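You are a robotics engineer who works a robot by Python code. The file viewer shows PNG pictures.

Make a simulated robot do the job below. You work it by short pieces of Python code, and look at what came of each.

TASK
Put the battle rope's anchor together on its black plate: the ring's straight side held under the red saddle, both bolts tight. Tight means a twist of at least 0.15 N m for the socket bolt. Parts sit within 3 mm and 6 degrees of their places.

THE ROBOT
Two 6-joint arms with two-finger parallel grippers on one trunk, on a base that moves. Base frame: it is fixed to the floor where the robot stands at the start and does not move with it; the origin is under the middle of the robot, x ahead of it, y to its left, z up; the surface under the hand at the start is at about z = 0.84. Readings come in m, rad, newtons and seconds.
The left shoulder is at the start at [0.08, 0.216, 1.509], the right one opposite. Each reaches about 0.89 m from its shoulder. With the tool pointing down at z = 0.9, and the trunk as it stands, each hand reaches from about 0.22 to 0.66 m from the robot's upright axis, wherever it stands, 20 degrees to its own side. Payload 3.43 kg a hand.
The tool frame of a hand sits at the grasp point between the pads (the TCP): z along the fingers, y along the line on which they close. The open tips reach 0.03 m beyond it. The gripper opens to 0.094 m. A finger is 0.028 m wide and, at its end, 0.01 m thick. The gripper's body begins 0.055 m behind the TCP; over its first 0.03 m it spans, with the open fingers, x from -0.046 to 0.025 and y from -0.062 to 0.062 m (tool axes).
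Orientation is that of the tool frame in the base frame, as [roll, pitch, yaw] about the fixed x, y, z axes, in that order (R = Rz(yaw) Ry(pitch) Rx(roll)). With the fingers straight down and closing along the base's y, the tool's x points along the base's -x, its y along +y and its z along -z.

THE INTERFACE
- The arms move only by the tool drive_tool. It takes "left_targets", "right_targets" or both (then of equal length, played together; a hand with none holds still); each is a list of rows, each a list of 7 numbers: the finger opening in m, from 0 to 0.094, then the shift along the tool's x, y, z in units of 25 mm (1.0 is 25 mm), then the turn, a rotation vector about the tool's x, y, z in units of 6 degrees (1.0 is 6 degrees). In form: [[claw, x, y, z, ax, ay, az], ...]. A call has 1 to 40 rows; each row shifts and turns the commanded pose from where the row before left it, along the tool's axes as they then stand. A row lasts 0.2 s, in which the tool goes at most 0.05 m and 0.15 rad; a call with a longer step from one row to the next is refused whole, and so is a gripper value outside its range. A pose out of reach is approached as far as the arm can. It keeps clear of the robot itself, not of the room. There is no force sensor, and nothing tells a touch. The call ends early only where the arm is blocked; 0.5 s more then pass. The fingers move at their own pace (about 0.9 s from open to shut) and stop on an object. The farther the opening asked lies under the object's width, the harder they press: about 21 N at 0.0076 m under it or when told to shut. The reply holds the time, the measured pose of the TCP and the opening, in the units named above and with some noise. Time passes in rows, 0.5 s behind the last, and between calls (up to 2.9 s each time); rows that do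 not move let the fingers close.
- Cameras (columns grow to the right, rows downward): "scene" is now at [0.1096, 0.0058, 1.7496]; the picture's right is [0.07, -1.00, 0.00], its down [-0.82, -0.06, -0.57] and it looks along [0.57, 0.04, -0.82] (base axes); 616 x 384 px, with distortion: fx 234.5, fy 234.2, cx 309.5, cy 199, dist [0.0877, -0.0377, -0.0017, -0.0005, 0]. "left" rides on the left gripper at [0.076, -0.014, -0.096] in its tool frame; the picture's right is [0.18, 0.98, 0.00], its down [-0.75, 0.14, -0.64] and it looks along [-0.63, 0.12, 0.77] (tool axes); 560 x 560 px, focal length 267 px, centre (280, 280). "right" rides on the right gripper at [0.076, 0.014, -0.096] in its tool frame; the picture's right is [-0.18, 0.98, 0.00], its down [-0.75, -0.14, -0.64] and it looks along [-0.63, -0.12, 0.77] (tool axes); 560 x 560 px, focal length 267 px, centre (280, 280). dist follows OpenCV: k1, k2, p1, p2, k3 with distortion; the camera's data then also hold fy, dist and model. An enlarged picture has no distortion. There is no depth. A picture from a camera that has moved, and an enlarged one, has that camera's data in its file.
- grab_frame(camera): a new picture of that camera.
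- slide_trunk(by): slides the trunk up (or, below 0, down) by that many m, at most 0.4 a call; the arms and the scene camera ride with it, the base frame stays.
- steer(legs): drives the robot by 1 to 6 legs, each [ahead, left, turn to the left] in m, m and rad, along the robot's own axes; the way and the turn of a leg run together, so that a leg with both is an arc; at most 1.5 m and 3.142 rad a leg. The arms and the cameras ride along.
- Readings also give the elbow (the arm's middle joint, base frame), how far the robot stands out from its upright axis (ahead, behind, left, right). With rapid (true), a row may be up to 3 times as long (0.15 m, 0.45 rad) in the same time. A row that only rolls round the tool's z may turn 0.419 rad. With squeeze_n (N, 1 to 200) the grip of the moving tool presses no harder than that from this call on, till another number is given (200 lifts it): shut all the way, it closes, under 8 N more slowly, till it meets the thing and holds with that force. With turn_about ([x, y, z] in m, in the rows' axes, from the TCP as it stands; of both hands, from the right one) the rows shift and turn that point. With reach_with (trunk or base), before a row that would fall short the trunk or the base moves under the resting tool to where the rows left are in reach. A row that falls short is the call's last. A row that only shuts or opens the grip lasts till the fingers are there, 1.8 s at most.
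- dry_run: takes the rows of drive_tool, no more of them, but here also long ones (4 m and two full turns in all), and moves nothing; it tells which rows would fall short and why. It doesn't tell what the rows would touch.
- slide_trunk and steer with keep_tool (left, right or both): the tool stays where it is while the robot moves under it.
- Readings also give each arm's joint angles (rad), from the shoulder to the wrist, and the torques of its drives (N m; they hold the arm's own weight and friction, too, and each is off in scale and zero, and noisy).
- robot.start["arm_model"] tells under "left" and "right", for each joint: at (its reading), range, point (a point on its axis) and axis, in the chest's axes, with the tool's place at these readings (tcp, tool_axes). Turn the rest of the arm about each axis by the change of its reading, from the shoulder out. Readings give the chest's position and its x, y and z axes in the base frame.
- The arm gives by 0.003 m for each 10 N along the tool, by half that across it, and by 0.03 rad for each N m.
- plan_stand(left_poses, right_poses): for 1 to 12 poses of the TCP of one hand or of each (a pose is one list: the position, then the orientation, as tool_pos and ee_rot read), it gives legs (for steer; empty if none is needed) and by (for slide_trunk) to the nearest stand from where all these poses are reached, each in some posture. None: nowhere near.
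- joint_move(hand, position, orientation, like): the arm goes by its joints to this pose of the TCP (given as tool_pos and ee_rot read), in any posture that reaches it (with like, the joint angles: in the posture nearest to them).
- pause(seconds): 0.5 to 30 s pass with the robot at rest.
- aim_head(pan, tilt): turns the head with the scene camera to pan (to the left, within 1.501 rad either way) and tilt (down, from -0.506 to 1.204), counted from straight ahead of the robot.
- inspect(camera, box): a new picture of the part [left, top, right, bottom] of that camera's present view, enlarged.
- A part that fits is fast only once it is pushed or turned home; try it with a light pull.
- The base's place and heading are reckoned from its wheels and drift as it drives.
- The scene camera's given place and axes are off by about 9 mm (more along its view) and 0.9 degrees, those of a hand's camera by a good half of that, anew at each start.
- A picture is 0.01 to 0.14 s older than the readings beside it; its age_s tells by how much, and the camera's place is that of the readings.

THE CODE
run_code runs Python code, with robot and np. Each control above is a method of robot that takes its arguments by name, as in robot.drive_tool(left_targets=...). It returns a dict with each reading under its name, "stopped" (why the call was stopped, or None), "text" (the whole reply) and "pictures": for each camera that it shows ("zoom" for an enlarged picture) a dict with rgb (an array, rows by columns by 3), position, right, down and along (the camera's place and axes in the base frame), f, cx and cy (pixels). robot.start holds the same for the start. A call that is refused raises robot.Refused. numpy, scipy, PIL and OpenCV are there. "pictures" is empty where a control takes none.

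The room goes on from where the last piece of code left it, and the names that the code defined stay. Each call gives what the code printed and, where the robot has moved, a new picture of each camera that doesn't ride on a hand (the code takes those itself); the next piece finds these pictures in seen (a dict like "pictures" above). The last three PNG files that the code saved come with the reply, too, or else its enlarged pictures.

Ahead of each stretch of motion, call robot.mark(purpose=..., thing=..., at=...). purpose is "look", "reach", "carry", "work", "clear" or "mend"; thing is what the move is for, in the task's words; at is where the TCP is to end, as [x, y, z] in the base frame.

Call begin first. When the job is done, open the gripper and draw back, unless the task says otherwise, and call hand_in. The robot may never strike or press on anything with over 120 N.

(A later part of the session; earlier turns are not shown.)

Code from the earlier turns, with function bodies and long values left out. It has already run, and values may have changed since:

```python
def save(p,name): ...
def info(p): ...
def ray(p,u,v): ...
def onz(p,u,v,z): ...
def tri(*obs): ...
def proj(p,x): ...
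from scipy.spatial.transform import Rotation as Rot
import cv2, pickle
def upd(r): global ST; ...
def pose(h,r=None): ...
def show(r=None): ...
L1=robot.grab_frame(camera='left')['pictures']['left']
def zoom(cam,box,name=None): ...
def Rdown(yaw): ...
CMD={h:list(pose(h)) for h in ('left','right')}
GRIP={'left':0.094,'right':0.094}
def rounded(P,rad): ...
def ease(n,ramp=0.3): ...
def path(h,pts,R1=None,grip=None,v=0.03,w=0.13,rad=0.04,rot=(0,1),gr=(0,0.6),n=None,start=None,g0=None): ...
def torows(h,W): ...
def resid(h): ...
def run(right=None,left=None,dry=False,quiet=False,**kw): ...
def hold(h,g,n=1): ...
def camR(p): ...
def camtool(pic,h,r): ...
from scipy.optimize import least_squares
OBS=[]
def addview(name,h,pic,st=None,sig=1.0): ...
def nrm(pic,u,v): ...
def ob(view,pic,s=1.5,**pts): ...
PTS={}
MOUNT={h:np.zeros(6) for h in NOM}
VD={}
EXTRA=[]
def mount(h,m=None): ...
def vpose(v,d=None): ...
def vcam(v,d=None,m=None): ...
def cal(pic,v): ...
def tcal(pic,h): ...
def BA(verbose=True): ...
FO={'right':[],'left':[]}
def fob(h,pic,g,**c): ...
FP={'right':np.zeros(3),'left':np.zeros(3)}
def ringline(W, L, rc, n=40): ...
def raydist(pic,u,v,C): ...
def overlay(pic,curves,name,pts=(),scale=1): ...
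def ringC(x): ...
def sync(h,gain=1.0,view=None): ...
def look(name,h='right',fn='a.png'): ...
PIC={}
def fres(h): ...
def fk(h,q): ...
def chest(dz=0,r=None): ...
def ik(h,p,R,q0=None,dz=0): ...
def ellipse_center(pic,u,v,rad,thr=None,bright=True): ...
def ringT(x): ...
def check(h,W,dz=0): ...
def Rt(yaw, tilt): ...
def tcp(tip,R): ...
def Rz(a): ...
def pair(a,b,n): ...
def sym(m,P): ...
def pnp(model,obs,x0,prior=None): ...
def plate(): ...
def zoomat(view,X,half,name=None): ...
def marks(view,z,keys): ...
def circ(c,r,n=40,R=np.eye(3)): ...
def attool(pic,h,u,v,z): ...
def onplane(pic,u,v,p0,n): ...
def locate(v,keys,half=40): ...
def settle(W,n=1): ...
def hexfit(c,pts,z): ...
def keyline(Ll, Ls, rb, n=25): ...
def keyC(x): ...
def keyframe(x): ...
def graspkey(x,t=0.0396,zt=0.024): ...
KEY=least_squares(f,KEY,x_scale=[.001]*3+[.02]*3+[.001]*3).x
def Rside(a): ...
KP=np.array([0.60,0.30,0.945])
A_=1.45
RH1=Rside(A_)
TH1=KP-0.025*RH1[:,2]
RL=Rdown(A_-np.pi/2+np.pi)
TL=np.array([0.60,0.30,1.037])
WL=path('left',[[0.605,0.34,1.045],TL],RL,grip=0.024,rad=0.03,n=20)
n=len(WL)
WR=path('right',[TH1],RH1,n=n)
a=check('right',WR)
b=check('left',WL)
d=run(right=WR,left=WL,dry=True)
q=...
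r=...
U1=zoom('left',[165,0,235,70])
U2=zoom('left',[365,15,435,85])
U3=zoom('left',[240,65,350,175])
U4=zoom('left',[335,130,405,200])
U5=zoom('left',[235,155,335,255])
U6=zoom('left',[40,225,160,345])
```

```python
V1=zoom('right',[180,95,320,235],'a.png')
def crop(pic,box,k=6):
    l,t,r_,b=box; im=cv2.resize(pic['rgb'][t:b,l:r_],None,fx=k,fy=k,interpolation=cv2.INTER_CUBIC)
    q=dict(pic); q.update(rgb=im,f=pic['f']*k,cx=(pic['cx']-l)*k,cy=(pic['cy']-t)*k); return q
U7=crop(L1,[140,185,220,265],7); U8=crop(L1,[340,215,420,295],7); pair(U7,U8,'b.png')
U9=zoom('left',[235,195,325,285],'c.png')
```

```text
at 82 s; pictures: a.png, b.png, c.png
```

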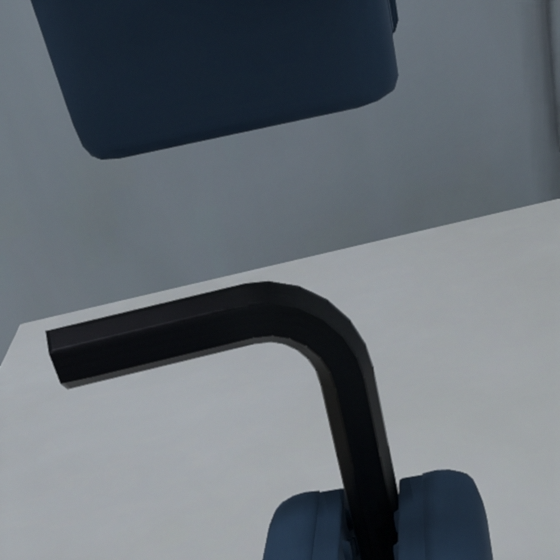

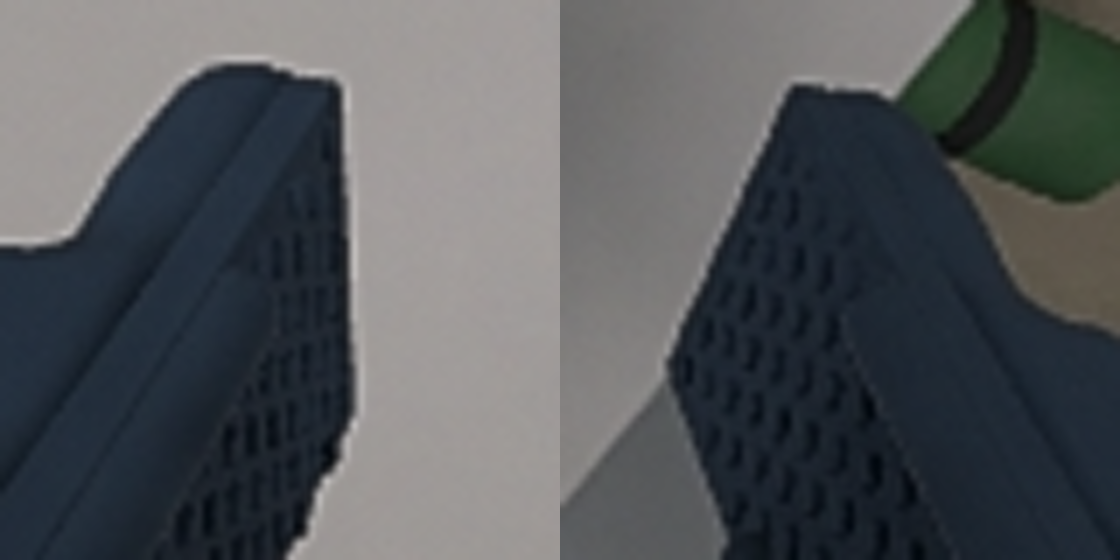

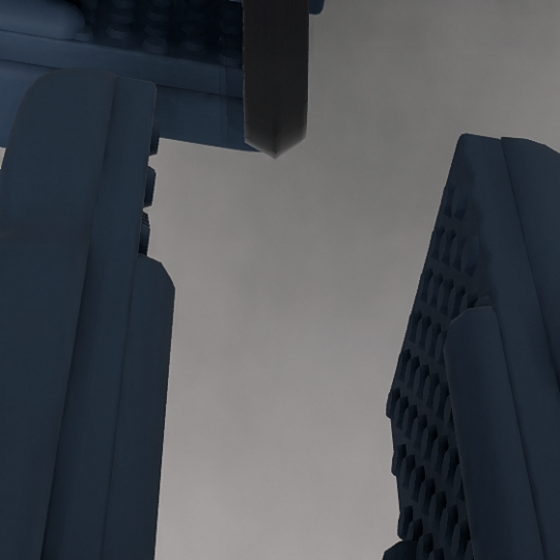

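```python
ob('l1',U1,s=2,cNR=(216.5,250.5),pNR=(67,68)); ob('l1',U2,s=2,cNL=(309,257),pNL=(472,103))
ob('l1',U3,s=1.5,tB=(50,81),tA=(524,109),tD=(55,331),tC=(486,352),B1=(434,250),B2=(132,231)); ob('l1',U4,s=2,cFL=(294,297),pFL=(358,396)); ob('l1',U6,s=2,kD=(48,365),kA=(357,374),kC=(110,453))
P2v32=dict(f=266.8*560/50); 
fob('left',U9,0.0239,nm=(156,82),np=(461,133)); fob('left',U7,0.0941,nm=(340,82),fm=(355,412)); fob('left',U8,0.0941,np=(232,87),fp=(107,368))
FPR=FP['right'].copy()
def fresL(m,P):
    t,M=mount('left',m['left']); a=FPR; r=[]
    for sx,sy,g,uv,s in FO['left']:
        q=M.T@(np.array([sx*(0.0138+a[0]),sy*(g/2+a[1]),0.03+a[2]])-t); r.append((q[:2]/q[2]-uv)/s/1.3)
    return np.concatenate(r)
EXTRA[1]=fresL
BA(False); print(MOUNT['left']*1000,VD['l1']*1000,np.round(fresL(MOUNT,PTS),1),PTS['B1'])
for o in OBS:
    if o[0]=='l1' and o[1] in PTS:
        c_,M=vcam('l1'); q=M.T@(PTS[o[1]]-c_); print(o[1],np.round((q[:2]/q[2]-o[2])/o[3],1),end=' ')
print()
print('B2',onz(cal(U3,'l1'),132,231,PTS['B1'][2]))
cV=cal(V1,'v36'); cU=cal(U5,'l1')
pR,RR=vpose('v36'); Rk0=np.c_[-RR[:,0],-RR[:,1],RR[:,2]]; o0=pR+RR@[0.0385,0,0.025]
def fitkey(mid,ends,x0,prior):
    def f(x):
        C=keyC(np.r_[x,KEY[6:]]); return np.r_[[raydist(p,u,v,C)/0.0002 for p,q in mid for u,v in q],np.concatenate([(proj(p,C[i])-uv)/p['f']*0.13/0.0003 for p,i,uv in ends]),prior(x)]
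    s=least_squares(f,x0,x_scale=[.001]*3+[.02]*3); print(np.round(s.fun,1)); return np.r_[s.x,KEY[6:]]
def prior(x):
    o,Rk=keyframe(x); g=RR.T@(o+0.0385*Rk[:,0]-pR); return np.r_[g[1]/0.0002,(g[2]-0.025)/0.0015,(RR.T@Rk[:,0])[1]/0.004,(RR.T@Rk[:,0])[2]/0.015]
K2=fitkey([(cV,[(120,345),(200,327),(260,313),(333,338),(355,410),(369,480)]),(cU,[(248,120),(248.5,220),(248,310)])],[(cV,-1,(57,359)),(cU,-1,(247.5,55))],np.r_[o0,Rot.from_matrix(Rk0).as_rotvec()],prior)
o,Rk=keyframe(K2); print(o,Rk.T,'in right tool',RR.T@(o-pR),(RR.T@Rk).T)
overlay(cV,[keyC(K2)],'a.png'); overlay(cU,[keyC(K2)],'b.png')
pL,RLv=vpose('l1'); print('left',pL,CMD['left'][0],'corner in left tool',RLv.T@(o-pL),(RLv.T@Rk).T)
```

```text
[-2.7308  0.4482  0.3355 -0.8072 -1.179  10.3335] [ 0.1897 -0.2949 -0.1706  0.2192  0.0403 -0.4898] [ 0.2  0.2  0.  -0.2  0.  -0.2 -0.2  1.1  0.9 -1.3 -0.5  0.6] [0.56   0.3375 0.8722]
cNR [0.1 0.7] pNR [-0.1  0.2] cNL [ 0.4 -0.1] pNL [-0.1  0.4] tB [-0.6 -0.2] tA [ 0.2 -0.7] tD [-0.2 -0.4] tC [-0.6  0.1] B1 [0.1 0.3] cFL [0.4 0.2] pFL [ 0.1 -0.3] kD [-0.1 -0.7] kA [-0.4 -0.3] kC [-0.2 -0.4] 
B2 [0.5602 0.2875 0.8722]
[ 0.   0.8  0.5  2.3  0.2  0.8  0.   0.1  0.2 -0.7  0.7 -0.  -0.1  1.6  0.5 -1.4 -0.3]
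[0.6018 0.3002 0.9858] [[-0.0066 -0.0018 -1.    ]
 [-0.9979 -0.0651  0.0067]
 [-0.0651  0.9979 -0.0013]] in right tool [0.0401 0.0005 0.0259] [[-1.     -0.0055 -0.0047]
 [ 0.0063 -0.9831 -0.1827]
 [-0.0036 -0.1828  0.9832]]
left [0.5992 0.2999 1.0374] [0.6   0.3   1.037] corner in left tool [-0.0026  0.0003  0.0516] [[ 0.0061 -0.0076  1.    ]
 [ 0.9834 -0.1813 -0.0074]
 [ 0.1814  0.9834  0.0064]]
at 82 s; pictures: a.png, b.png
```

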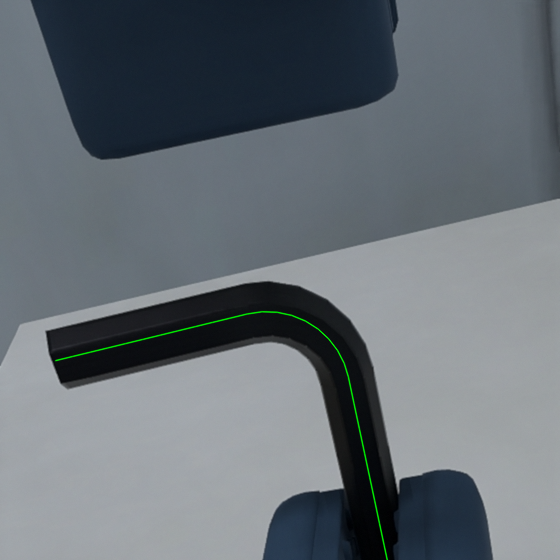

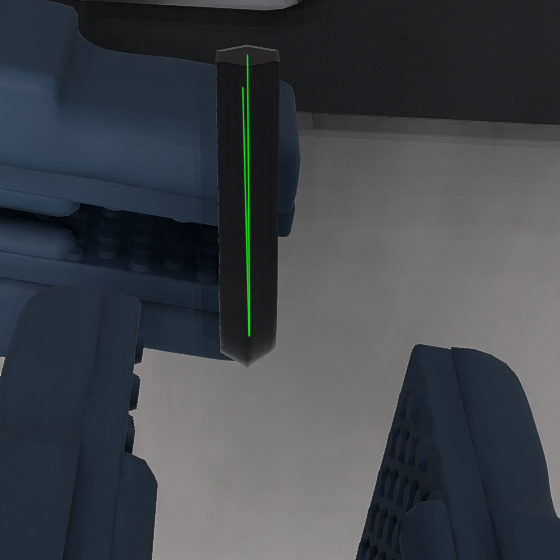

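```python
sync('left',0.5,'l1')
RLk=np.c_[Rk[:,1],np.cross(Rk[:,0],Rk[:,1]),Rk[:,0]]; TLk=o-0.012*Rk[:,0]
robot.mark(purpose='reach',thing='the hex key',at=TLk.tolist())
W=settle(path('left',[TLk+[0,0,0.022],TLk],RLk,grip=0.014,n=7,rad=0.01,rot=(0,0.55),gr=(0.5,1)),1)
r=run(left=W)
look('l2','left',fn='c.png'); look('v37',fn=None)
V2=zoom('right',[180,95,320,235]); U10=zoom('left',[225,140,335,250]); 
overlay(cal(V2,'v37'),[keyC(K2)],'a.png'); overlay(cal(U10,'l2'),[keyC(K2)],'b.png',scale=1.5)
```

```text
left rows 8 pos [0.6029, 0.301, 0.9982] grip 0.0139 resid mm/mrad [1.  0.8 0.4] [-2.3  1.2  0.4] q [-0.583, 0.37, 0.0, 1.386, 0.007, -1.763, 0.386] tau [0.35, 13.68, -0.22, 4.91, -0.11, 0.19, -0.02]
at 84 s; pictures: scene, c.png, a.png, b.png
```

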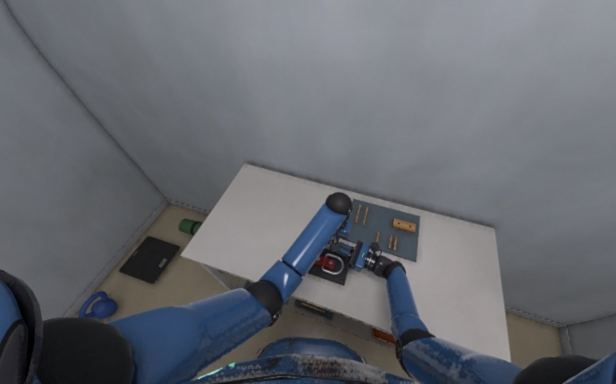

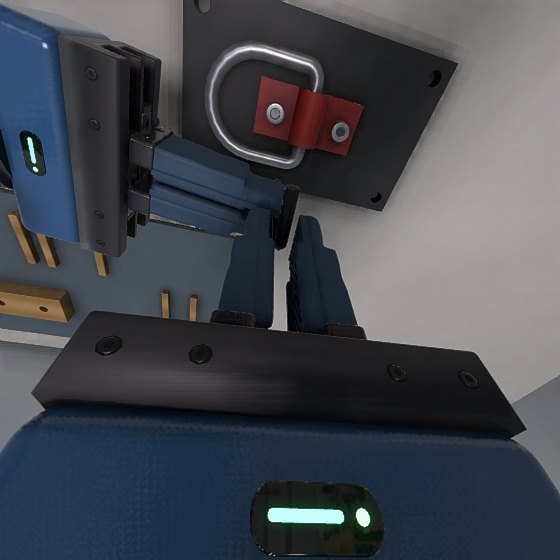

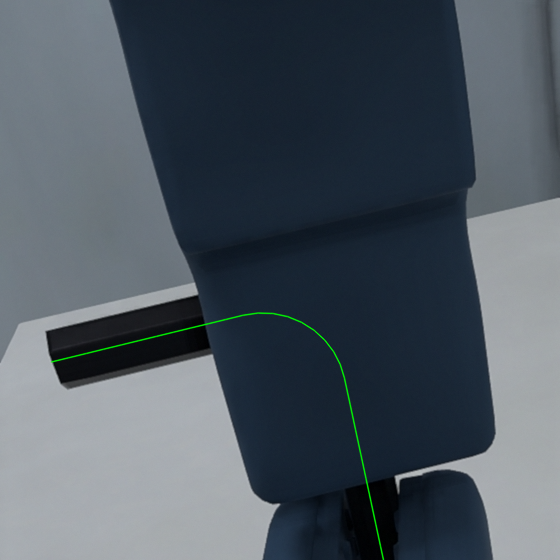

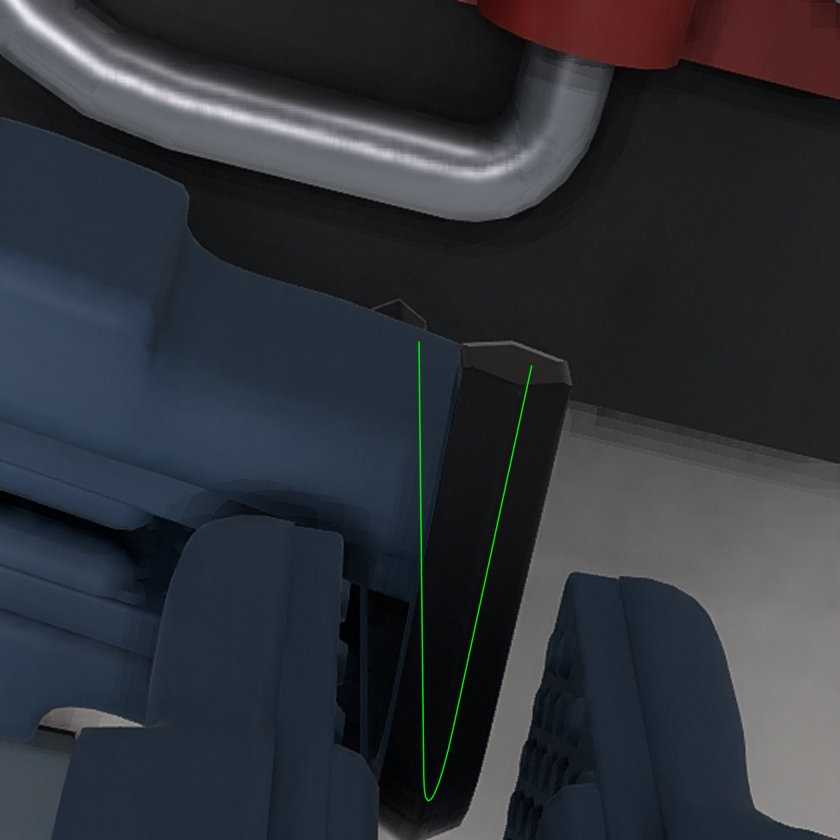

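```python
U11=zoom('left',[400,45,470,115]); U12=zoom('left',[345,160,415,230]); U13=zoom('left',[245,65,370,190]); U14=zoom('left',[258,168,308,218])
pair(marks('l2',U11,['cNL','pNL']),marks('l2',U12,['cFL','pFL']),'a.png'); pair(marks('l2',U13,['tA','tB','tC','tD','B1']),U14,'b.png')
```

```text
cNL [282.5 271.2]
pNL [477.9 148.9]
cFL [257.7 302.7]
pFL [301.4 415.2]
tA [537.5 184.1]
tB [80.2 51.1]
tC [455.5 407.5]
tD [ 42.3 300.7]
B1 [432.8 302.8]
at 84 s; pictures: a.png, b.png
```

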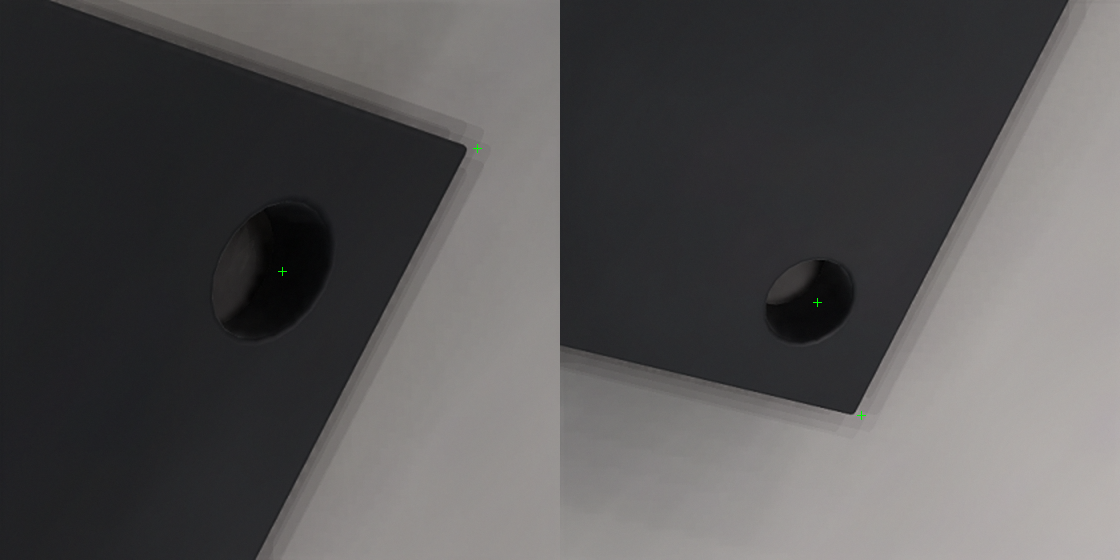

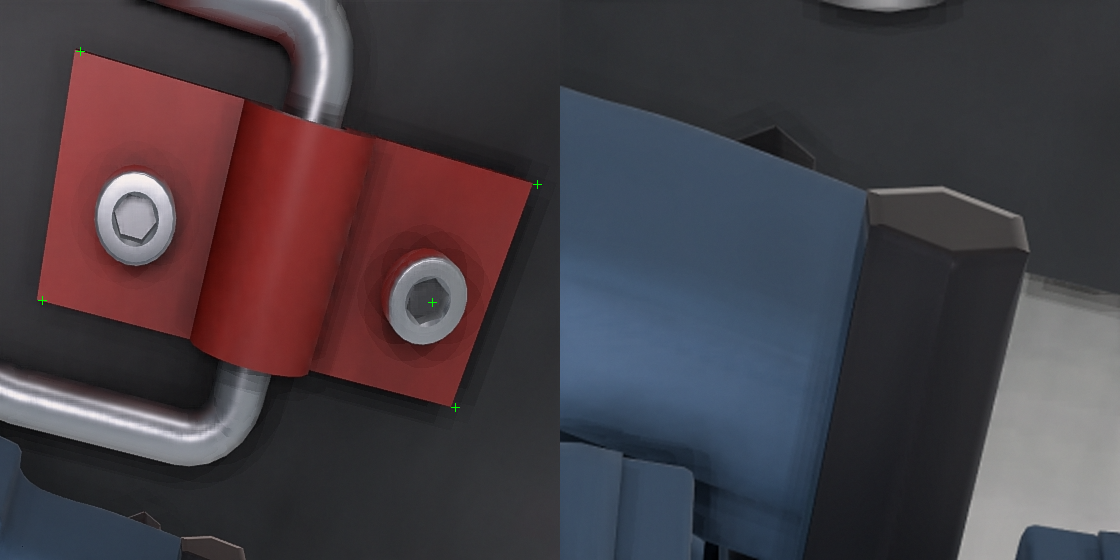

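```python
ob('l2',U11,s=2,cNL=(272,270.5),pNL=(468,147)); ob('l2',U12,s=2,cFL=(249.5,302),pFL=(294,414))
ob('l2',U13,s=1.5,tA=(532,182),tB=(75,50),tC=(451,405),tD=(38,299),B1=(428,302),B2=(135.5,218.5))
fob('left',U10,0.0139,nm=(343/1.5,533/1.5),np=(569/1.5,572/1.5))
BA(False); print(MOUNT['left']*1000,VD['l1']*1000,VD['l2']*1000,np.round(fresL(MOUNT,PTS),1),PTS['B1'],PTS['B2'])
cU=cal(U5,'l1'); cU2=cal(U10,'l2'); cU14=cal(U14,'l2')
def prior2(x):
    o,Rk=keyframe(x); v=o+Rk@[KEY[6],0.00346,0]
    return np.r_[prior(x),(proj(cU14,v)-[215,126])/cU14['f']*0.2/0.0002]
K3=fitkey([(cV,[(120,345),(200,327),(260,313),(333,338),(355,410),(369,480)]),(cU,[(248,120),(248.5,220),(248,310)]),(cU2,[(311,400),(330,310)])],[(cV,-1,(57,359)),(cU,-1,(247.5,55)),(cU14,-1,(387,220))],K2[:6],prior2)
o,Rk=keyframe(K3); pL,RLv=vpose('l2'); print('left',pL,CMD['left'][0]); print('corner in left tool',RLv.T@(o-pL),'tip',RLv.T@(o+KEY[6]*Rk[:,0]-pL),'\n',(RLv.T@Rk).T)
overlay(cU2,[keyC(K3)],'b.png',scale=1.5)
cV2=cal(V2,'v36'); n_=RLv[:,1]
for uv in [(243,470),(495,420)]: print(RLv.T@(onplane(cV2,*uv,pL-0.016*n_,n_)-pL))
```

```text
[-2.6952  0.3127  0.353  -1.2003 -0.1915 10.7578] [ 0.1559 -0.4809 -0.2242 -0.1397 -0.0055 -0.683 ] [-0.0179  0.5499  0.0868  0.5337  0.1201  0.1645] [ 0.2  0.2 -0.1 -0.2 -0.1 -0.2 -0.3  1.2  0.7 -1.4 -0.6  0.5  0.1  0.1  0.1 -0.3] [0.5601 0.3374 0.8722] [0.5606 0.2874 0.869 ]
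[ 0.   0.8  0.5  2.3  0.2  0.7  0.4  0.2  0.3  0.6  0.2 -0.8  0.8 -0.5  0.3  0.1 -0.1  1.9 -0.  -1.1 -1.7  0.4 -0.1]
left [0.602  0.3007 0.9991] [0.6019 0.3002 0.9978]
corner in left tool [ 0.0001 -0.0004  0.0134] tip [ 0.0002 -0.0021  0.1047] 
 [[ 0.001  -0.019   0.9998]
 [ 0.9999 -0.0105 -0.0012]
 [ 0.0105  0.9998  0.0189]]
[ 0.0148 -0.016   0.0249]
[-0.0142 -0.016   0.0263]
at 84 s; pictures: b.png
```

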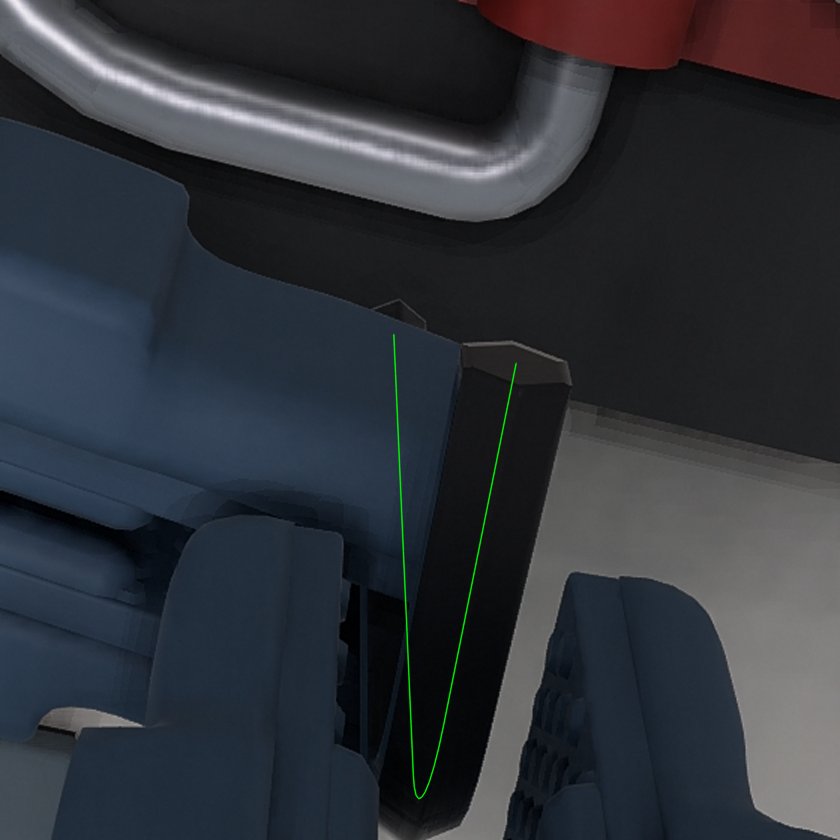

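```python
Rn=CMD['left'][1]@Rot.from_rotvec([0.017,0,-0.009]).as_matrix(); Tn=CMD['left'][0]+RLv@[0.0001,-0.0001,0.0004]
robot.mark(purpose='carry',thing='the hex key',at=Tn.tolist())
r=run(left=[(Tn,Rn,0.011),(Tn,Rn,0.0),(Tn,Rn,0.0),(Tn,Rn,0.0)])
U15=zoom('left',[258,168,308,218])
if r['left_grip_width']>0.003:
    r=run(right=hold('right',0.022,2)); print(r['left_grip_width'])
    look('l3','left',fn=None); U16=zoom('left',[258,168,308,218]); pair(U15,U16,'a.png'); look('v38',fn='b.png')
HANDOVER={h:(CMD[h][0].copy(),CMD[h][1].copy()) for h in CMD}
```

```text
left rows 4 pos [0.603, 0.301, 0.9978] grip 0.0055 resid mm/mrad [1.2 0.9 0.4] [-2.3 -1.   2.4] q [-0.576, 0.363, 0.0, 1.393, 0.021, -1.754, 0.391] tau [1.67, 13.8, -0.67, 4.72, -0.15, 0.08, -0.01]
right rows 2 pos [0.5975, 0.275, 0.9454] grip 0.0218 resid mm/mrad [ 0.5 -0.2  0.4] [-0.2 -0.1 -0.4] q [0.155, 0.103, 0.0, 0.888, 1.698, -1.381, 0.979] tau [-1.06, 10.38, -0.27, 6.37, 0.93, -0.57, 0.06]
0.0055
at 86 s; pictures: scene, a.png, b.png
```

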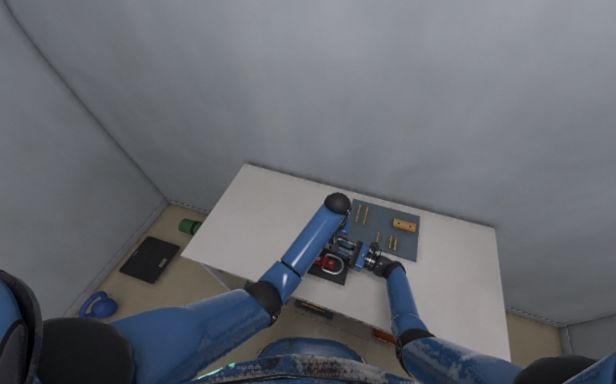

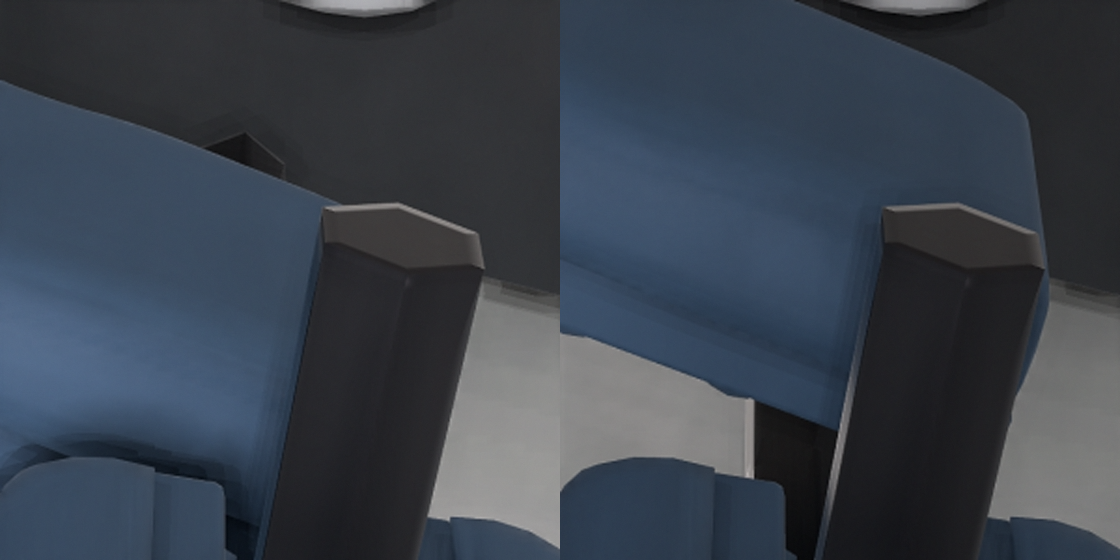

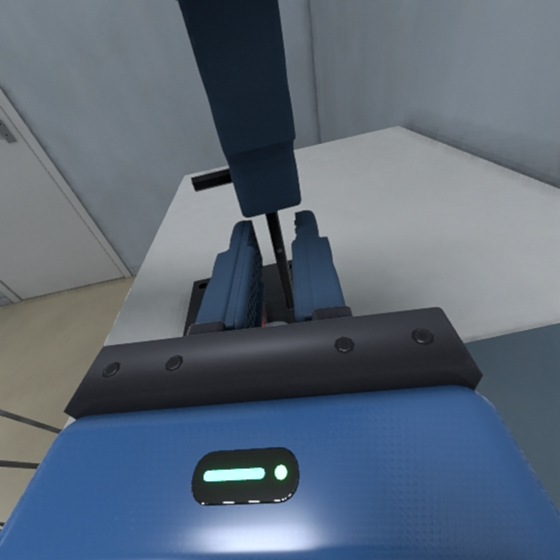

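```python
W1=zoom('left',[325,117,355,147]); W2=zoom('left',[260,99,290,129]); pair(W1,W2,'c.png')
print('B1'); hexfit(cal(U3,'l1'),[(436,224),(455,238),(452,264),(431,276),(413,262),(416,236)],0.872)
print('B2'); hexfit(cal(U3,'l1'),[(121,210),(143,211),(154,232),(143,253),(121,251),(110,230)],0.872)
LK=0.1043
def Rl(deg): return Rdown(np.radians(deg))
OBS_R=np.array([0.546,0.172,0.93])
p0=CMD['right'][0].copy()
WR=path('right',[p0-0.04*RH1[:,2],OBS_R],grip=0.094,rad=0.02,v=0.02,gr=(0.3,1))
H=np.r_[PTS['B1'][:2],0.8722+LK+0.004]
WL=hold('left',0.0,3)+path('left',[H+[0.004,-0.003,0.008],H],Rl(296),rad=0.01,w=0.14)
print(len(WR),len(WL))
if check('right',WR)>0 and check('left',WL)>0:
    robot.mark(purpose='carry',thing='the hex key',at=H.tolist())
    r=run(right=WR,left=settle(WL))
    look('l4','left',fn='a.png'); look('v39',fn='b.png')
```

```text
B1
hex centre [0.56   0.3374] vertex angle deg 1.8 R 0.00372 res 0.15
B2
hex centre [0.5603 0.2874] vertex angle deg 31.1 R 0.00347 res 0.16
8 21
min margin (np.float64(0.331), 5, array([0.546, 0.172, 0.93 ])) end q [ 0.52  0.    0.    0.95  1.49 -1.68  0.94]
min margin (np.float64(0.231), 5, array([0.567, 0.331, 0.989])) end q [-0.53  0.22  0.    1.55  0.   -1.76  2.29]
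right rows 22 pos [0.5476, 0.1713, 0.9303] grip 0.0939 resid mm/mrad [ 1.6 -0.7  0.3] [-1.6  0.7 -1.4] q [0.517, -0.005, 0.0, 0.965, 1.496, -1.674, 0.956] tau [-0.81, 7.37, -0.3, 5.25, 0.9, -0.53, 0.05]
left rows 22 pos [0.5616, 0.3381, 0.9799] grip 0.0055 resid mm/mrad [ 1.5  0.7 -0.6] [-3.4  2.4  0. ] q [-0.532, 0.218, 0.0, 1.545, 0.003, -1.763, 2.295] tau [0.27, 12.19, -0.98, 4.95, -0.07, 0.14, 0.0]
at 91 s; pictures: scene, c.png, a.png, b.png
```

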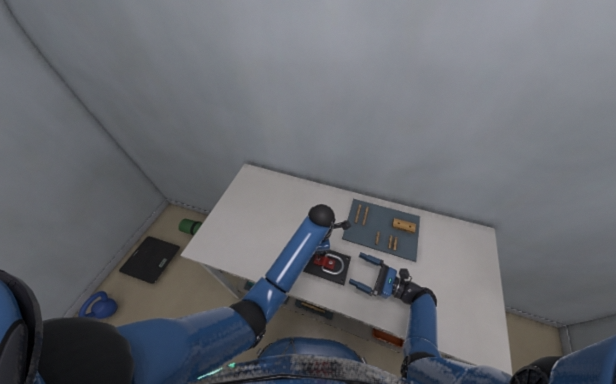

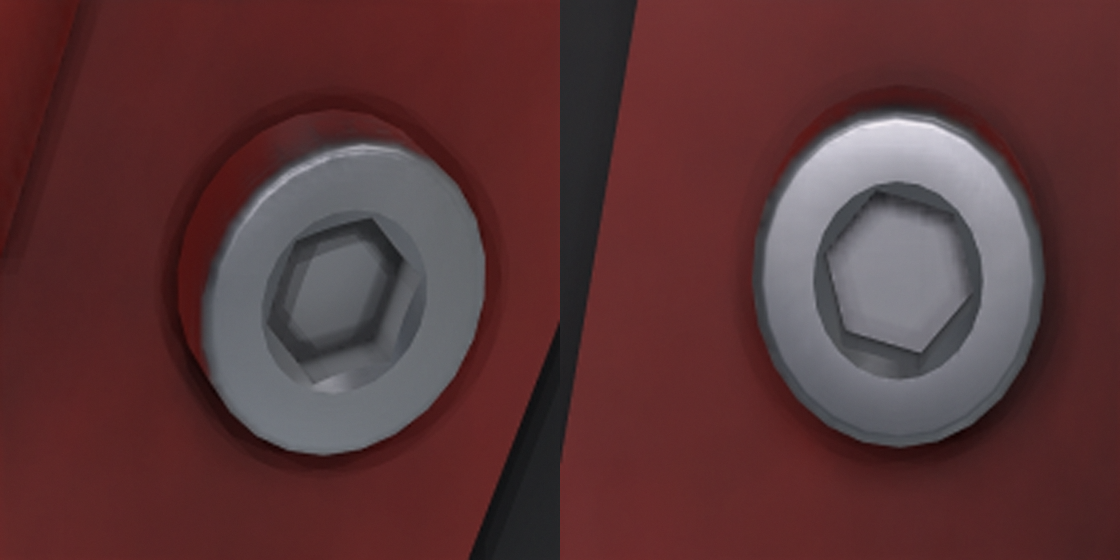

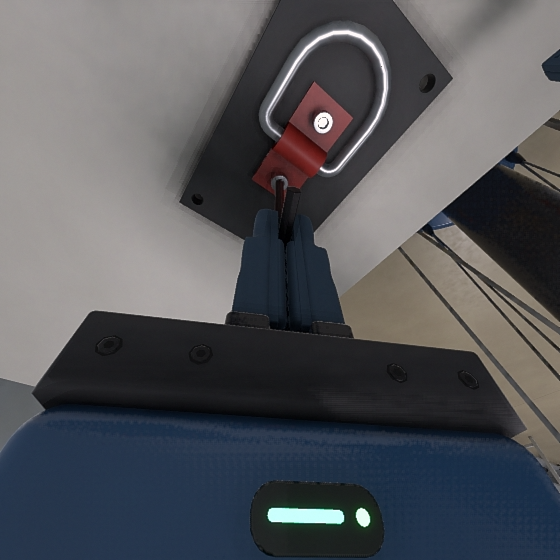

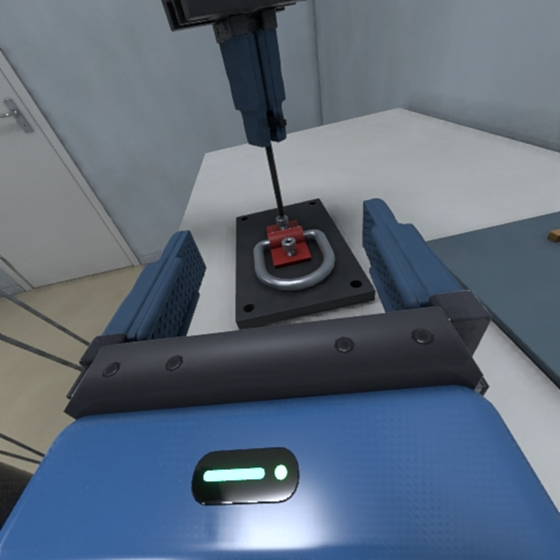

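```python
print('B1'); hexfit(cal(W1,'l3'),[(372,217),(421,266),(314,383),(265,324),(296,242)],0.872)
print('B2'); hexfit(cal(W2,'l3'),[(319,192),(393,215),(411,293),(360,353),(286,331),(267,253)],0.8675)
X1=zoom('left',[260,163,300,203]); X2=zoom('right',[262,200,302,240]); pair(X1,X2,'a.png')
X3=zoom('left',[395,50,465,120]); X4=zoom('left',[170,165,240,235]); pair(marks('l4',X3,['cNR','pNR']),marks('l4',X4,['cFL','pFL']),'b.png')
X5=zoom('left',[245,75,365,195]); X6=zoom('right',[228,185,383,340]); pair(marks('l4',X5,['tB','tD','tC','B2']),marks('v39',X6,['cNR','cFR','cNL','cFL','tB','tD']),'c.png')
```

```text
B1
hex centre [0.5606 0.3371] vertex angle deg 2.4 R 0.00356 res 0.24
B2
hex centre [0.5614 0.2871] vertex angle deg 29.8 R 0.00333 res 0.14
cNR [263.6 288.1]
pNR [468.4 249.1]
cFL [228.4 282.9]
pFL [ 83.3 306.3]
tB [509.3 210.5]
tD [329.   41.9]
tC [ 38.6 493.5]
B2 [366.  228.9]
cNR [ 74.6 448.4]
cFR [462.5 362.4]
cNL [ 59.6 124.9]
cFL [306.1  68. ]
tB [166.4 293.6]
tD [299.4 262.8]
at 91 s; pictures: a.png, b.png, c.png
```

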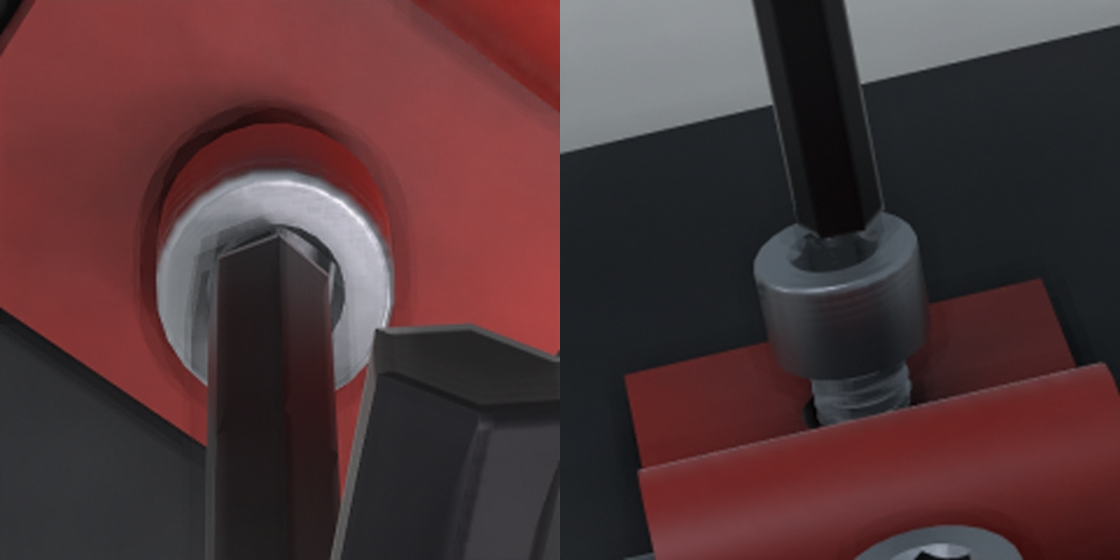

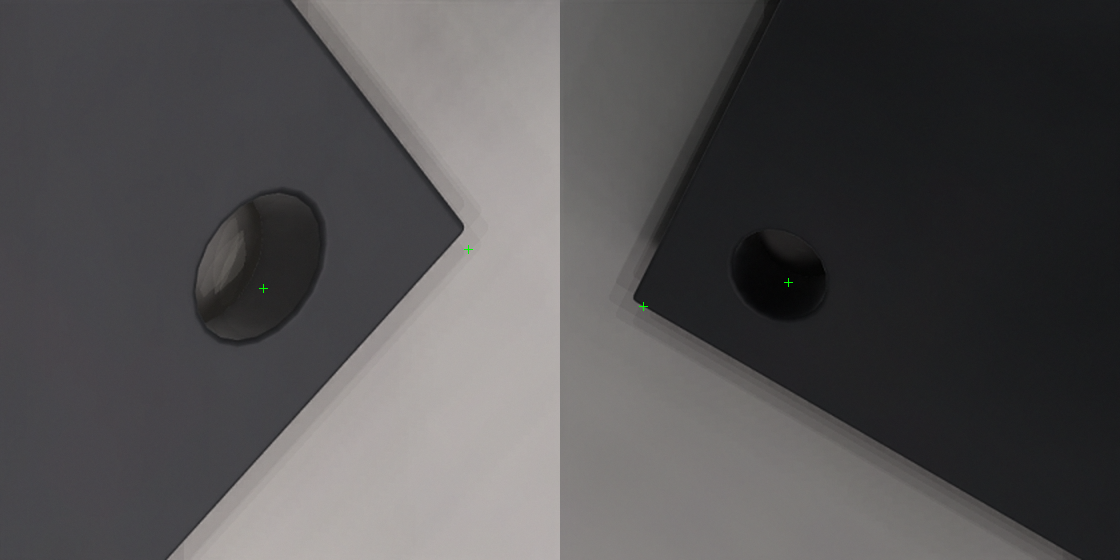

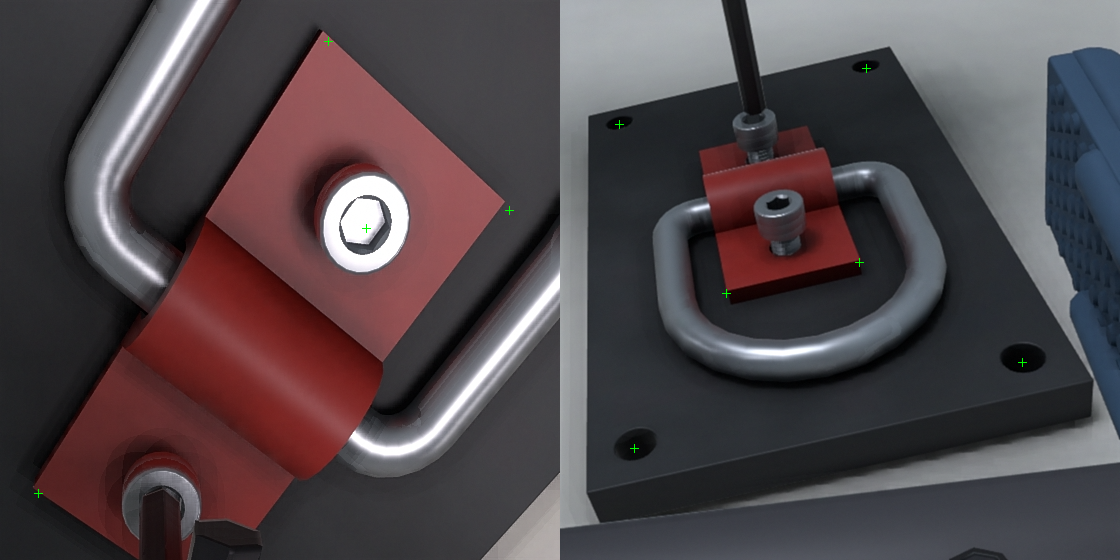

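```python
ob('l4',X3,s=2,cNR=(259.5,266),pNR=(466,228)); ob('l4',X4,s=2,cFL=(219.5,274),pFL=(72,298))
ob('l4',X5,s=1.5,tB=(505,202),tD=(324,32),tC=(33,486),B2=(364,223)); ob('l4',X1,s=3,B1=(275,291))
ob('v39',X6,s=1.2,cNR=(75,444.5),cFR=(463,357.5),cNL=(59.5,122.5),cFL=(305,66),tB=(167.5,291.5),tD=(301,261),B2=(219.5,203),pNL=(28,115),pFL=(330,47),pNR=(27,493),pFR=(532,380))
ob('v39',X2,s=3,B1=(277,250),tA=(65,375),tC=(482,280))
BA(False); print(MOUNT['left']*1000,MOUNT['right']*1000,VD['l4']*1000,VD['v39']*1000,np.round(fresL(MOUNT,PTS),1),PTS['B1'],PTS['B2'])
def hexpts(c,R,rad=0.00346): return np.array([np.array(c)+R@np.array([rad*np.cos(a),rad*np.sin(a),0]) for a in np.arange(7)*np.pi/3])
pL,RLv=vpose('l4'); cX1,cX2=cal(X1,'l4'),cal(X2,'v39')
def f(x):
    Hx=hexpts(pL+RLv@x[:3],RLv@Rz(x[3]))
    return np.r_[proj(cX1,Hx[0])-[277,232],proj(cX1,Hx[5])-[218,263],proj(cX1,Hx[1])-[330,279],proj(cX2,Hx[0])-[305,230],proj(cX2,Hx[1])-[248,233],proj(cX2,Hx[5])-[324,207],x[3]/0.01]
s=least_squares(f,[0,0,0.104,0],x_scale=[.001]*3+[.02]); print(s.x,np.round(s.fun,1)); TIP=s.x[:3].copy()
tip=pL+RLv@TIP; print('tip',tip,'B1',PTS['B1'],'yaw',np.degrees(np.arctan2(RLv[1,0],RLv[0,0])),'tcp',pL,CMD['left'][0])
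overlay(cX1,[hexpts(tip,RLv),circ(PTS['B1'],0.0064)],'a.png',scale=1.5); overlay(cX2,[hexpts(tip,RLv),circ(PTS['B1'],0.0064)],'b.png',scale=1.5)
```

```text
[-2.6253  0.2394  0.5006 -2.504   0.1392 11.4689] [ 3.1238  1.83   -5.905  -8.7188  1.0067 -4.2359] [-1.0263  0.339   0.0096  0.3672  0.673  -0.9378] [-0.2063 -0.3408 -0.1087 -0.2041 -0.0882 -0.4129] [ 0.1  0.  -0.1 -0.4 -0.3 -0.3 -0.4  1.1  0.8 -1.6 -0.6  0.2  0.1 -0.   0.1 -0.5] [0.5602 0.3374 0.8724] [0.5605 0.2874 0.872 ]
[-0.0002  0.      0.1049 -0.002 ] [ 2.4  5.3  0.9 -3.3 -1.4 -0.3 -3.3 -2.2 10.   3.2 -2.9 -0.8 -0.2]
tip [0.5609 0.3372 0.8754] B1 [0.5602 0.3374 0.8724] yaw -64.00827806585646 tcp [0.5612 0.3373 0.9803] [0.5601 0.3374 0.9805]
at 91 s; pictures: a.png, b.png
```

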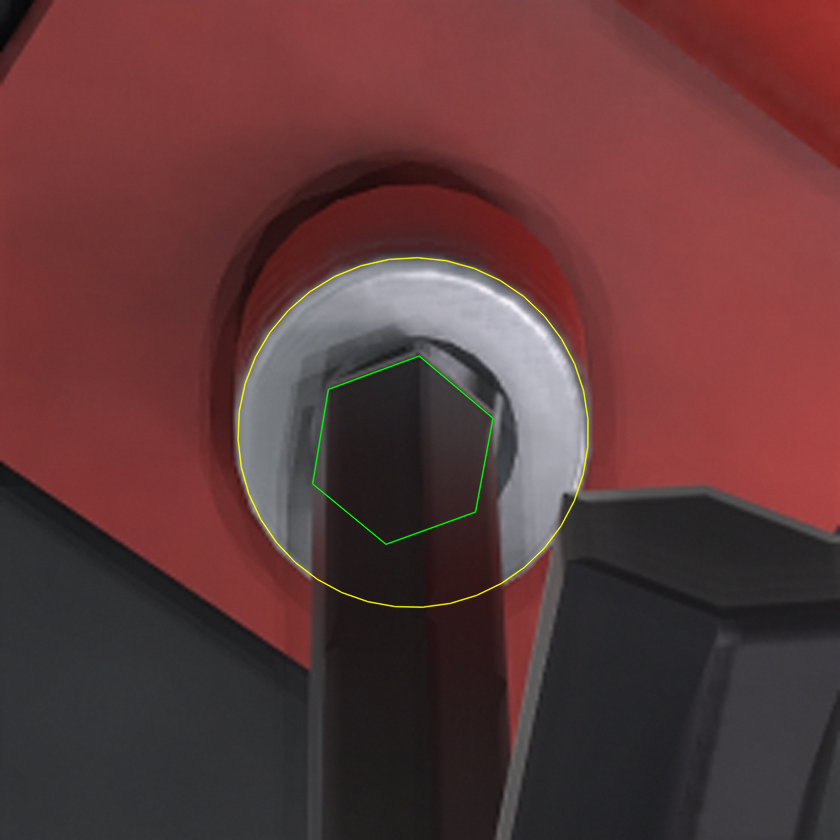

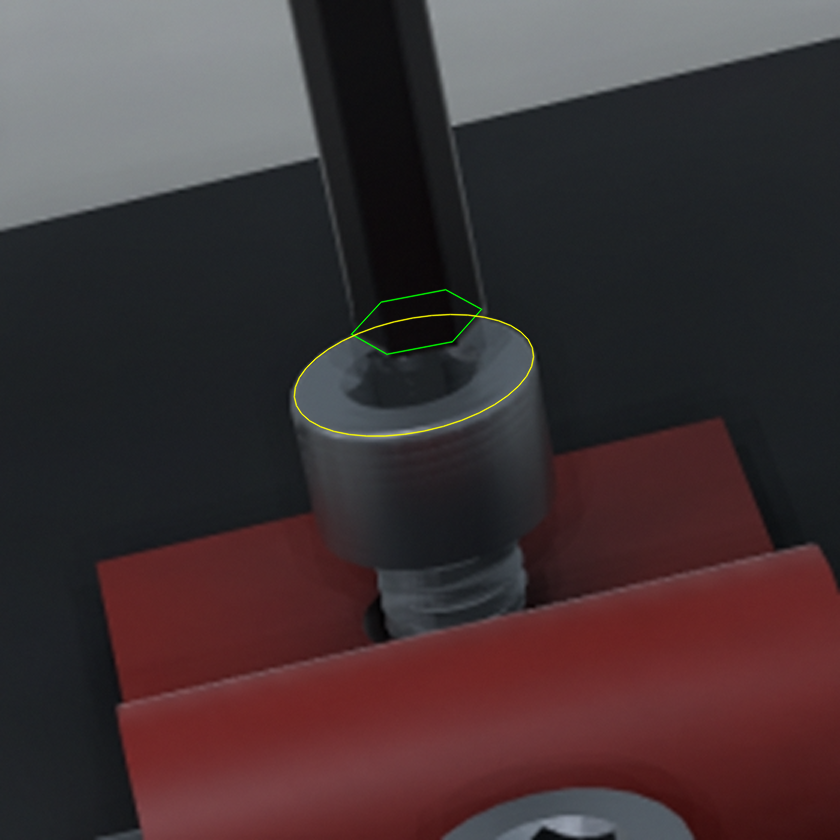

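```python
p0=CMD['left'][0].copy(); dxy=np.array([-0.0008,0.0002,0])
robot.mark(purpose='work',thing='the first bolt',at=[0.5602,0.3374,0.973])
W=path('left',[p0+dxy+[0,0,-0.001]],Rl(302),n=2); W+=[W[-1]]
W+=path('left',[p0+dxy+[0,0,-0.0065]],start=W[-1][:2],n=4)
r=run(left=settle(W))
def peek(fn='a.png',B='B1',half=20):
    a=zoom('left',[260,163,300,203]); u,v=proj(cal(PIC['v39'],'v39'),PTS[B]+[0,0,-0.002]); b=zoom('right',[round(u)-half,round(v)-half,round(u)+half,round(v)+half]); pair(a,b,fn); return a,b
X1,X2=peek()
```

```text
left rows 8 pos [0.561, 0.3374, 0.9746] grip 0.0055 resid mm/mrad [ 1.7 -0.2  0.6] [-3.6  2.   3.3] q [-0.532, 0.215, 0.0, 1.531, 0.003, -1.749, 2.402] tau [0.9, 11.91, -0.95, 4.71, 0.0, 0.32, 0.03]
at 92 s; pictures: scene, a.png
```

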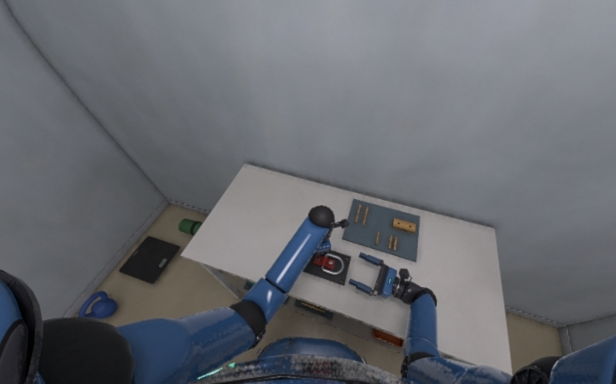

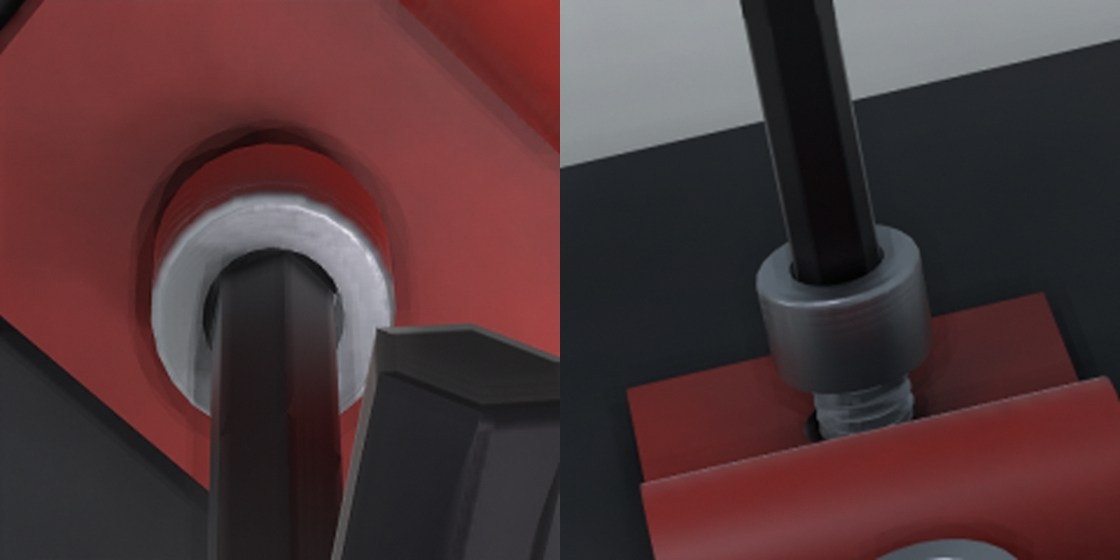

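```python
def roll(h,deg,start=None,wmax=0.40,ramp=0.2):
    p,R=start or CMD[h]; a=np.radians(deg); n=1
    while np.max(np.diff(np.r_[0,ease(n,ramp)]))*abs(a)>wmax: n+=1
    return [(p.copy(),R@Rz(-a*u),GRIP[h]) for u in ease(n,ramp)]   # deg>0: anticlockwise from above
def torows(h,W):
    p,R=CMD[h]; rows=[]
    for q,Q,g in W:
        x=np.r_[R.T@(q-p)/0.025,Rot.from_matrix(R.T@Q).as_rotvec()/np.radians(6)]; x[np.abs(x)<1e-7]=0
        rows.append([float(np.clip(g,0,0.094))]+x.tolist()); p,R=q,Q
    return rows
def yawof(R): return np.degrees(np.arctan2(R[1,0],R[0,0]))%360
p0=CMD['left'][0].copy()
W=path('left',[p0+[0,0,-0.0033]],n=2); W+=roll('left',-300,W[-1][:2])
print(len(W)); d=run(left=W,dry=True)
r=run(left=settle(W)); print(r['text'][:200]); X1,X2=peek()
```

```text
18
every row is in reach
left rows 19 pos [0.5603, 0.3379, 0.971] grip 0.0055 resid mm/mrad [1.  0.3 0.3] [-1.5 -2.1  0.1] q [-0.532, 0.209, 0.0, 1.529, 0.003, -1.735, -2.838] tau [1.65, 10.62, -0.93, 4.87, -0.15, -0.02, -0.05]
time: 96.2
left_tool_pos: [0.5603, 0.3379, 0.971]
left_ee_rot: [3.14, -0.002, 0.035]
left_grip_width: 0.0055
left_joint angles: [-0.532, 0.209, 0.0, 1.529, 0.003, -1.735, -2.838]
left_joint torques: [
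at 96 s; pictures: scene, a.png
```

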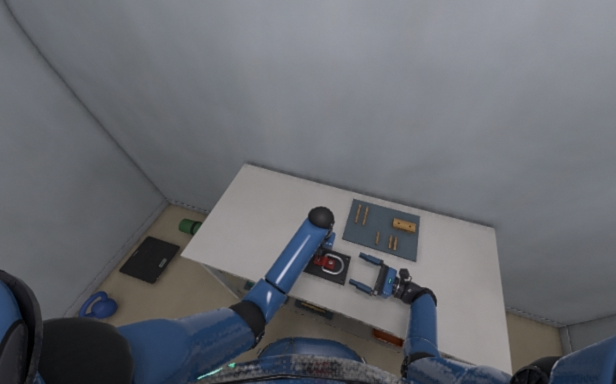

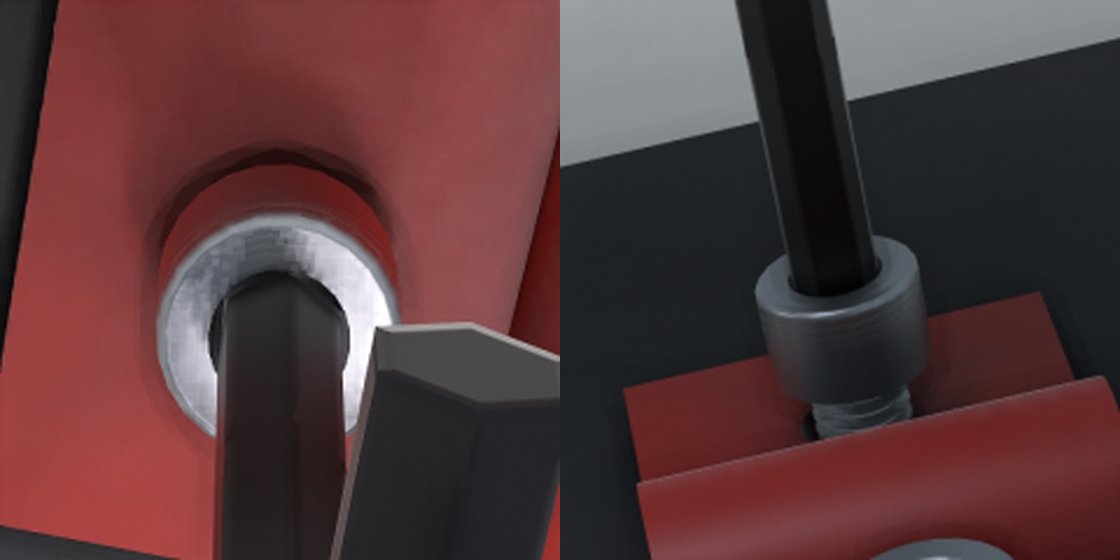

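```python
def headz(b,B,uv):
    c=cal(b,'v39'); o,d=ray(c,*uv); t=((PTS[B][:2]-o[:2])@d[:2])/(d[:2]@d[:2]); return o+t*d
def rewind(deg,lift=0.0075,down=0.0075,dxy=(0,0)):
    p0=CMD['left'][0].copy()
    W=path('left',[p0+[0,0,lift]],n=3)
    W+=roll('left',deg,W[-1][:2],ramp=0.15)
    W+=[W[-1]]
    W+=path('left',[p0+[dxy[0],dxy[1],lift-down]],start=W[-1][:2],n=4)
    return W
r=run(left=settle(rewind(302,down=0.008))); X1,X2=peek(); print(yawof(CMD['left'][1]),CMD['left'][0])
```

```text
left rows 24 pos [0.56, 0.3374, 0.971] grip 0.0055 resid mm/mrad [ 0.7 -0.2  0.8] [-2.4 -3.6  0.4] q [-0.534, 0.209, 0.0, 1.529, 0.002, -1.735, 2.435] tau [0.92, 10.88, -0.3, 4.1, 0.08, 0.19, -0.1]
304.0 [0.5593 0.3376 0.9702]
at 101 s; pictures: scene, a.png
```

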